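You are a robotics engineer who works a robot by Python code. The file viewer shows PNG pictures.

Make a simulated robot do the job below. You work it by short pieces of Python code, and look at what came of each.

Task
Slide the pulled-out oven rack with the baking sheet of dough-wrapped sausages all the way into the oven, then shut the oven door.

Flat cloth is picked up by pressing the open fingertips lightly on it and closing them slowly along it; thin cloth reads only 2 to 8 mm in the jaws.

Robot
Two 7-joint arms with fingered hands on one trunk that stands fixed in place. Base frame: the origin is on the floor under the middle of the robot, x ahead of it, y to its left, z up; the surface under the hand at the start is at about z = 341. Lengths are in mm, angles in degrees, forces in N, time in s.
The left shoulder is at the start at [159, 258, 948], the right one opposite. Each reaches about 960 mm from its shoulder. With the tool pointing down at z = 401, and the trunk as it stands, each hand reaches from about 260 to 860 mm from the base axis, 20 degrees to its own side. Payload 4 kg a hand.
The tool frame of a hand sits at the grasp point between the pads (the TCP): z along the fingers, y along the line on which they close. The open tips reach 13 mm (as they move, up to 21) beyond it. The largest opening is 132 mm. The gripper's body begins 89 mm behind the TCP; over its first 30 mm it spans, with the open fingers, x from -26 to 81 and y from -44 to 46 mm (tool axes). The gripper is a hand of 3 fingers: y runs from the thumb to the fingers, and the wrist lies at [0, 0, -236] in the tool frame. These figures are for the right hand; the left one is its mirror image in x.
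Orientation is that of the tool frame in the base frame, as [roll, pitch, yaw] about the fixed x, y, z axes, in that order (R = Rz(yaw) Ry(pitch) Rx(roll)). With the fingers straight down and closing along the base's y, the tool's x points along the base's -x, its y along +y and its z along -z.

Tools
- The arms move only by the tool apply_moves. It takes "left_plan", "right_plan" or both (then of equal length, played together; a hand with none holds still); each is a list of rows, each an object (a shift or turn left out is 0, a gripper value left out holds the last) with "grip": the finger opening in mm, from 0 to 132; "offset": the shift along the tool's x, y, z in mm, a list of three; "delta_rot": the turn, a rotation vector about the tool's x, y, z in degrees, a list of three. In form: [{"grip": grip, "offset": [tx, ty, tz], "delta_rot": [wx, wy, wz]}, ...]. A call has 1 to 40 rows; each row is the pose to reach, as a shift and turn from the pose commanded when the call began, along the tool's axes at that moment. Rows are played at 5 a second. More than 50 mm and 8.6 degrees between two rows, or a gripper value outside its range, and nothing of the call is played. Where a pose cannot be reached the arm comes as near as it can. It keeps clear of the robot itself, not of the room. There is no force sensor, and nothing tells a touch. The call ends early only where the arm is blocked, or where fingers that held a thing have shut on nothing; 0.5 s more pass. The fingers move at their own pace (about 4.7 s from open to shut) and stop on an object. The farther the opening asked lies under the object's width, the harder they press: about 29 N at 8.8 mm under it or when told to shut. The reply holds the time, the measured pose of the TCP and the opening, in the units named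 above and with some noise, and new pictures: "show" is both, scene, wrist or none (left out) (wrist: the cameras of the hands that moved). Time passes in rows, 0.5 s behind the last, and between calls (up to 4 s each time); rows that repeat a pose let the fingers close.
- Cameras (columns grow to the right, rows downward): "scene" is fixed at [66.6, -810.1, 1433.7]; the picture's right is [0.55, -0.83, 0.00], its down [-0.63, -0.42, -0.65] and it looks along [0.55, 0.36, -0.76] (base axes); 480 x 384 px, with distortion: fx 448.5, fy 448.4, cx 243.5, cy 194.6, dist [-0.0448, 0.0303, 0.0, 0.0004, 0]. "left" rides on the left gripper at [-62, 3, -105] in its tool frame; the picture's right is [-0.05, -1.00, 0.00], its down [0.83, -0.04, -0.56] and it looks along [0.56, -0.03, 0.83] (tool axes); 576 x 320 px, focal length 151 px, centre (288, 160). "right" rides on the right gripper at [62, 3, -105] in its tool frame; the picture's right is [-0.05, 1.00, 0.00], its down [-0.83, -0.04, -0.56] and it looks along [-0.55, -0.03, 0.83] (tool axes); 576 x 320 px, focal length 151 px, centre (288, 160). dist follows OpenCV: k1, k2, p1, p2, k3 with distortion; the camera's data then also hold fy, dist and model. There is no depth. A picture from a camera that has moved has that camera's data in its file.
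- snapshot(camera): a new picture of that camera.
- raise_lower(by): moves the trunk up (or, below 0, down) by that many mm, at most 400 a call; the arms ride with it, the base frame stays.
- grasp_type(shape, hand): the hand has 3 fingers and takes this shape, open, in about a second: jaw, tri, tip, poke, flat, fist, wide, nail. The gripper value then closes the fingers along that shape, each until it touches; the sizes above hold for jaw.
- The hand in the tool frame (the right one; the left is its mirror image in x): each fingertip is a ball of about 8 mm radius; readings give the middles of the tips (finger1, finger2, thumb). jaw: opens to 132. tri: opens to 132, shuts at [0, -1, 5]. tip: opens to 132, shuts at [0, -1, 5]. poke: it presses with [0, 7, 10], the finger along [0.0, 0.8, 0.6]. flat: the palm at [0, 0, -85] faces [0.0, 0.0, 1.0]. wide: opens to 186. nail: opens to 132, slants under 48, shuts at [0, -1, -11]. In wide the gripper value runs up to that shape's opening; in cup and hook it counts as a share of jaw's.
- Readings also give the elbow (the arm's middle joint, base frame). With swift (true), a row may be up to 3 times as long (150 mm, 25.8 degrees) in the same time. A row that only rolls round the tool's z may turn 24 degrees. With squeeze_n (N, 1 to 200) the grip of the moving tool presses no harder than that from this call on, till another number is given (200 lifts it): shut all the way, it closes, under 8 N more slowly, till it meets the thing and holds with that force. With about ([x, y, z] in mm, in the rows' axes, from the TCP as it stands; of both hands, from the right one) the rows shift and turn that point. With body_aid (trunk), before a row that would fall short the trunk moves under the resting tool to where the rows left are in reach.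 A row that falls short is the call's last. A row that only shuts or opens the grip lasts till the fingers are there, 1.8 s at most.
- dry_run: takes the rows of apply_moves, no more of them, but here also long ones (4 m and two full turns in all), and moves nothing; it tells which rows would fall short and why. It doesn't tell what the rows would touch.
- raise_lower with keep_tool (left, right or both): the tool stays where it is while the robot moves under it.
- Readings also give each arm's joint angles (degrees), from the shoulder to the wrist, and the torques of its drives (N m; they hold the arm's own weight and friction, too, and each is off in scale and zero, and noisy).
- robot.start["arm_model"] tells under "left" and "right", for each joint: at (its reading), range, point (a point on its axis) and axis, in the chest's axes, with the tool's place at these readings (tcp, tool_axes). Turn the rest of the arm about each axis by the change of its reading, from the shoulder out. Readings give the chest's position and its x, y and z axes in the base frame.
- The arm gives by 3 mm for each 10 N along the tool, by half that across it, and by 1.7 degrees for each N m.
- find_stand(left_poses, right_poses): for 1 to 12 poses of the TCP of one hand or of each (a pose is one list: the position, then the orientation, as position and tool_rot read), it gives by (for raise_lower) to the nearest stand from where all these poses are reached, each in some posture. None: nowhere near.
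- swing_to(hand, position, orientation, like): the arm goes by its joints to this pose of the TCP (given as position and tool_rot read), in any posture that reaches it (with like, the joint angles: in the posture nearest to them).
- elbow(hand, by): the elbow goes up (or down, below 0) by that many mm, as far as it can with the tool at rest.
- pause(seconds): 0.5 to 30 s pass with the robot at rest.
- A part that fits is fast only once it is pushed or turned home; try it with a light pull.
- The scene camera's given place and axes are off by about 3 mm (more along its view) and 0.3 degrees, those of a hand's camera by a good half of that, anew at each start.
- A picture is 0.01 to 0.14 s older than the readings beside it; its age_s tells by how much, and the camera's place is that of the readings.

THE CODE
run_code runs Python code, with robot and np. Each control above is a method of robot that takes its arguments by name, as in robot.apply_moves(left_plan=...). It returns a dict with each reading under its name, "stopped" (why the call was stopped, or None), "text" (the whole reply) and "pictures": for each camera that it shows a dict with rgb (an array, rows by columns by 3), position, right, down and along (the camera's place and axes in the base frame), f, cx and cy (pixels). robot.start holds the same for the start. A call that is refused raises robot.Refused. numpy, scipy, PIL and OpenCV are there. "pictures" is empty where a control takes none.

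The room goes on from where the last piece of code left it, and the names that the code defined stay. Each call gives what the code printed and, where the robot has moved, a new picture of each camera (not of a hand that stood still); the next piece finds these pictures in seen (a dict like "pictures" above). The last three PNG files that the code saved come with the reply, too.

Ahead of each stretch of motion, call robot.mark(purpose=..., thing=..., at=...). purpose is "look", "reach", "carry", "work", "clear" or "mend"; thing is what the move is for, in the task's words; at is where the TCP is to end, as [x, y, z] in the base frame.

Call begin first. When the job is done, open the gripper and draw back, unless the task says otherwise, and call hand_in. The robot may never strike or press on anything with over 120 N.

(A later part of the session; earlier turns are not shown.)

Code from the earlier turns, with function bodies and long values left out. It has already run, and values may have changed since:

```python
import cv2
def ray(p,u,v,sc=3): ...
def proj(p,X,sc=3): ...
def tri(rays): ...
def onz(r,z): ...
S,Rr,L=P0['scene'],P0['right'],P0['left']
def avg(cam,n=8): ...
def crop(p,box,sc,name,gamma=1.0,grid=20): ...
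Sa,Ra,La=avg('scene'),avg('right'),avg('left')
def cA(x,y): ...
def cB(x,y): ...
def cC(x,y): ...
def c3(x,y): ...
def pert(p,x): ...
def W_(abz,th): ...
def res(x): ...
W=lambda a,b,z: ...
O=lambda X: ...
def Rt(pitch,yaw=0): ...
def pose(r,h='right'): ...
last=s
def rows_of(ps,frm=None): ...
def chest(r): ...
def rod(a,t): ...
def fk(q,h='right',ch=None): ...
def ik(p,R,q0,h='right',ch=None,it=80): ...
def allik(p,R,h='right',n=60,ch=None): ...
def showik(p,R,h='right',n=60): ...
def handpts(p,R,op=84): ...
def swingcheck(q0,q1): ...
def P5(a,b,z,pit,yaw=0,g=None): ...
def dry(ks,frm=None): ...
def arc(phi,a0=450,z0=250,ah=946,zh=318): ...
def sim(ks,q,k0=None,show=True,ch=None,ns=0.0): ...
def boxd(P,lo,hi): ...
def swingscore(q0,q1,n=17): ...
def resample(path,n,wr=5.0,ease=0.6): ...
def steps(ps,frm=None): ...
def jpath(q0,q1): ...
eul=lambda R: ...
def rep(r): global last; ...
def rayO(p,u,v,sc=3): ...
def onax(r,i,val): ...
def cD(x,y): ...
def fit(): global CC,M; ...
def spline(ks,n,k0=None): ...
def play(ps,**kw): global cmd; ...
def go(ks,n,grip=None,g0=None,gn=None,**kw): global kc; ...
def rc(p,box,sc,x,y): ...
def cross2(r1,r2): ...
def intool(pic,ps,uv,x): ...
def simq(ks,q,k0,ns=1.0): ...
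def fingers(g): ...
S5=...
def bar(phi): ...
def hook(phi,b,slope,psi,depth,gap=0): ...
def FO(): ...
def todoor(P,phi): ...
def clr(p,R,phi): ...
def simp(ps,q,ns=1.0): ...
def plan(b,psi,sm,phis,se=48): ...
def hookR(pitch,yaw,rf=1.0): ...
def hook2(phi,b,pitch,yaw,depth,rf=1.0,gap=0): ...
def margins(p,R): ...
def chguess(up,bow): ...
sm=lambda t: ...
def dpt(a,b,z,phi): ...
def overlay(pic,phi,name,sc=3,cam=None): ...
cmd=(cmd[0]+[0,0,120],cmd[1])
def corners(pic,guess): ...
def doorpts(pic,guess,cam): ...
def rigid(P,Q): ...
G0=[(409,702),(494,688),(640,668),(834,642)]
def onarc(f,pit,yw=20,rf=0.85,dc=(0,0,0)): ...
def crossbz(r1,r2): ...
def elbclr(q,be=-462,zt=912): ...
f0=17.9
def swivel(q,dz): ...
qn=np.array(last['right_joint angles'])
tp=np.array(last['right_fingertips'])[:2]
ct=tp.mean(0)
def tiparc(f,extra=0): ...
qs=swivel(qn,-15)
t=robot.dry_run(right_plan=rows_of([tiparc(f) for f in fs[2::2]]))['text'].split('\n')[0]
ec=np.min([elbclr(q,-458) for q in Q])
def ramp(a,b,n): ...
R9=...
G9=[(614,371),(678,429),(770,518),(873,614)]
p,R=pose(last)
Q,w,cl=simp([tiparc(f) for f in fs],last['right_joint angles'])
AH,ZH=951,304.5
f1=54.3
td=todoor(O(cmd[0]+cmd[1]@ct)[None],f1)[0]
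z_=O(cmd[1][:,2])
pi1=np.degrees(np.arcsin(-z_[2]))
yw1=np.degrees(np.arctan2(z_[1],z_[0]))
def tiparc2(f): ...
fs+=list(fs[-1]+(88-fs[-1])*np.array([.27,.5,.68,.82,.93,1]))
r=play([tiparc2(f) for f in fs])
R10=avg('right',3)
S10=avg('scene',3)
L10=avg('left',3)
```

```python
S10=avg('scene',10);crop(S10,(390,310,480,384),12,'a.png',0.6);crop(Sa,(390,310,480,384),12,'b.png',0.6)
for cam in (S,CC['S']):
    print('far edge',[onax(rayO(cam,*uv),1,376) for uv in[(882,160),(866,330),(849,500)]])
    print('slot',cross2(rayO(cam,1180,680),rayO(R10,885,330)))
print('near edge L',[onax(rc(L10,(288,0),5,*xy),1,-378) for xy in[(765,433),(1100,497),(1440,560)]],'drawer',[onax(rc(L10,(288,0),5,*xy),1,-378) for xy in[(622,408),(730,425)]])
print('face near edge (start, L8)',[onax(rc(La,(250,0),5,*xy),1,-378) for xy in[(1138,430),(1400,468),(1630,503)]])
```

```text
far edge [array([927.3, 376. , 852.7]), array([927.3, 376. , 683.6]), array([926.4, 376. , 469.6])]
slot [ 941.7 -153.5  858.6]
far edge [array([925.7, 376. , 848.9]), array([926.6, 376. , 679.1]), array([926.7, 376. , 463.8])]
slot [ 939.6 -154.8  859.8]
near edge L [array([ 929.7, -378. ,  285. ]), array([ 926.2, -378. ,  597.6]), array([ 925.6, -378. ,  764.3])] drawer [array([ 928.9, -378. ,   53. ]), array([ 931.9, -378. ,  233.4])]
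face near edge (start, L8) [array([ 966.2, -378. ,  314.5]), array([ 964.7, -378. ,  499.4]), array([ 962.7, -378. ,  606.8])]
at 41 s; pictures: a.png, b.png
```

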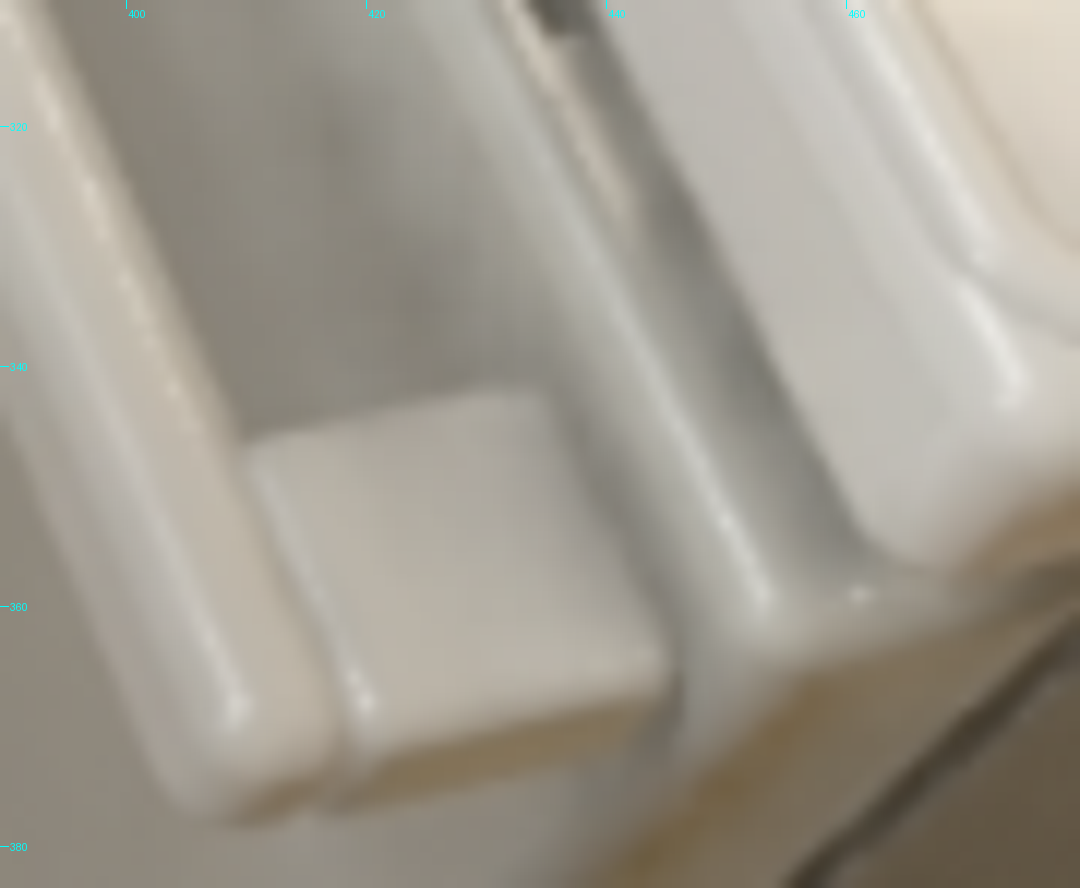

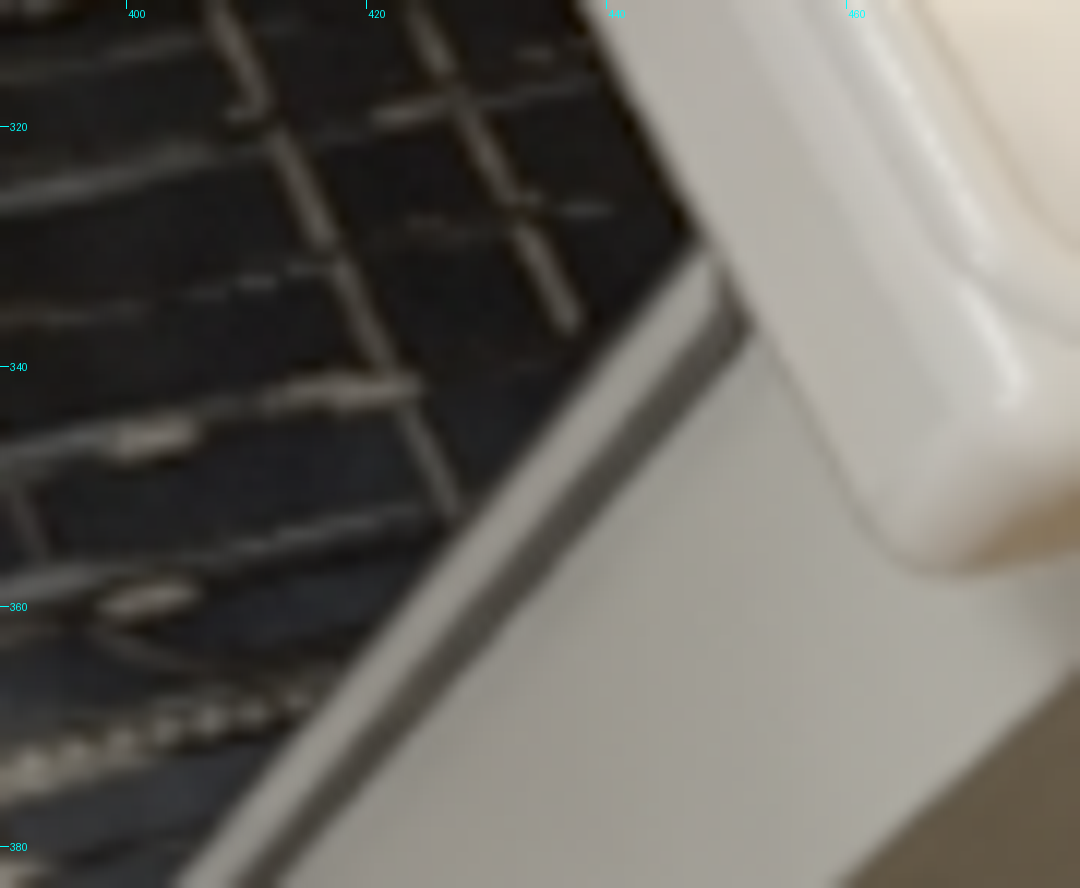

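```python
p0,R0=cmd;dv=W(-130,0,0)
ps=[(p0+dv*u,R0,125 if i<2 else 132) for i,u in enumerate(ramp(0,1,9))]
t=robot.dry_run(right_plan=rows_of(ps))['text'].split('\n')[0];print(t)
assert t.startswith('every')
robot.mark(purpose='clear',thing='oven door',at=[float(v) for v in p0+dv])
r=play(ps)
S11=avg('scene',10);crop(S11,(390,310,480,384),12,'a.png',0.6);crop(S11,(0,0,480,384),3,'b.png',0.7)
g=lambda p:np.asarray(p['rgb'],np.float32).mean(2)
w=np.eye(2,3,dtype=np.float32);print(cv2.findTransformECC(g(S10)[330:382,392:448],g(S11)[330:382,392:448],w,cv2.MOTION_TRANSLATION)[1].round(2).tolist())
```

```text
every row is in reach
t 43.8 stop None abz [ 769.  -151.3  897.6] err [0.1 0.7 1.2] pitch 27.0 yaw 3.3 g 131.8
 q [17.4, 137.7, -66.2, 133.3, -22.0, -47.8, -13.9] el [ 423.5 -294.2 1335.7] 
 tq [3.18, 10.3, 2.88, -2.27, 0.15, -0.58, 0.16] chest [57.0, -1.2, 1113.0] tips [[12.1, 73.7, 5.5], [-12.6, 73.5, 4.5], [-0.1, -74.7, 3.7]]
["right joints allow a turn about the tool's z of: [290.0, -170.0]"]
[[1.0, 0.0, -0.25], [0.0, 1.0, -0.03999999910593033]]
at 44 s; pictures: scene, right, a.png, b.png
```

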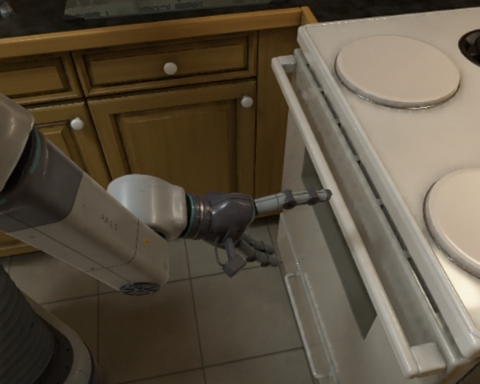

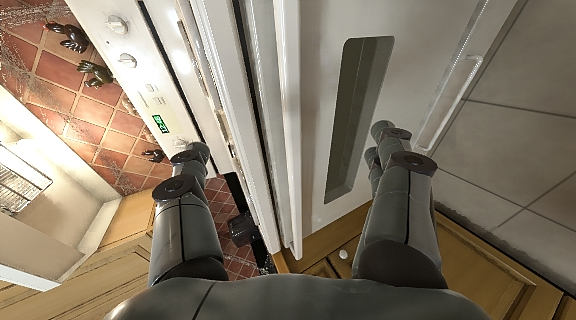

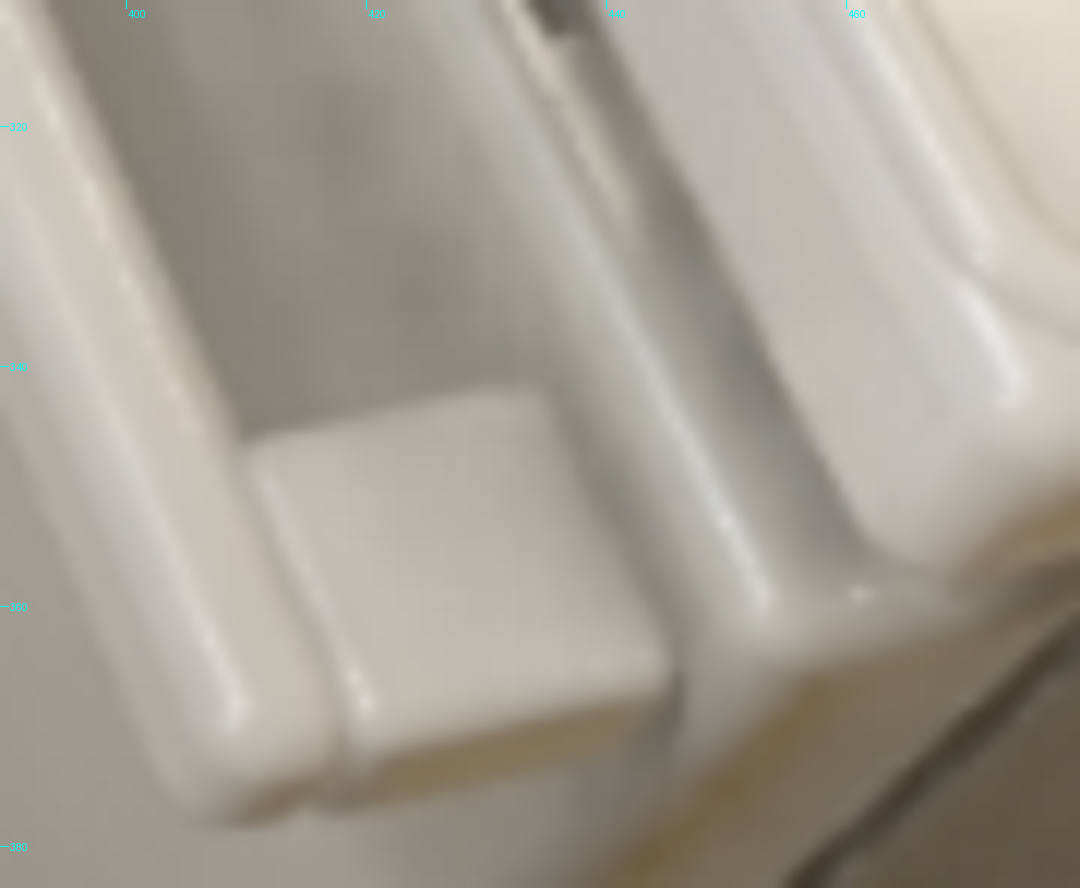

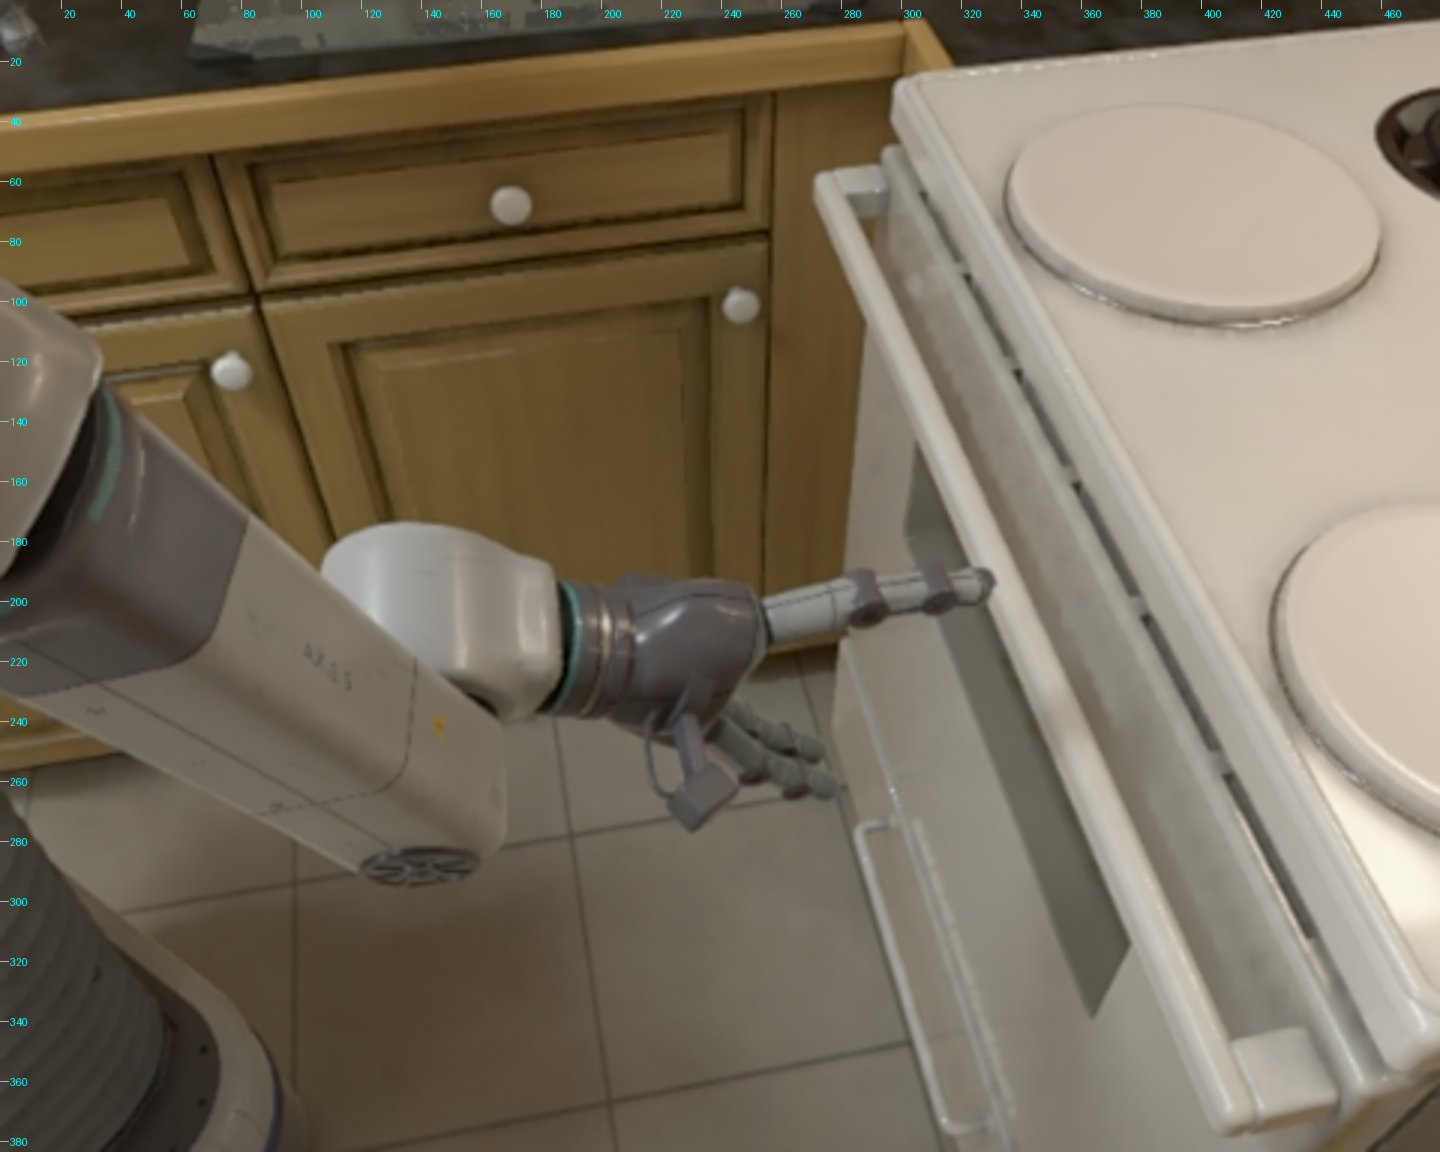

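Request:
hand_in()

```text
Handed in.
```

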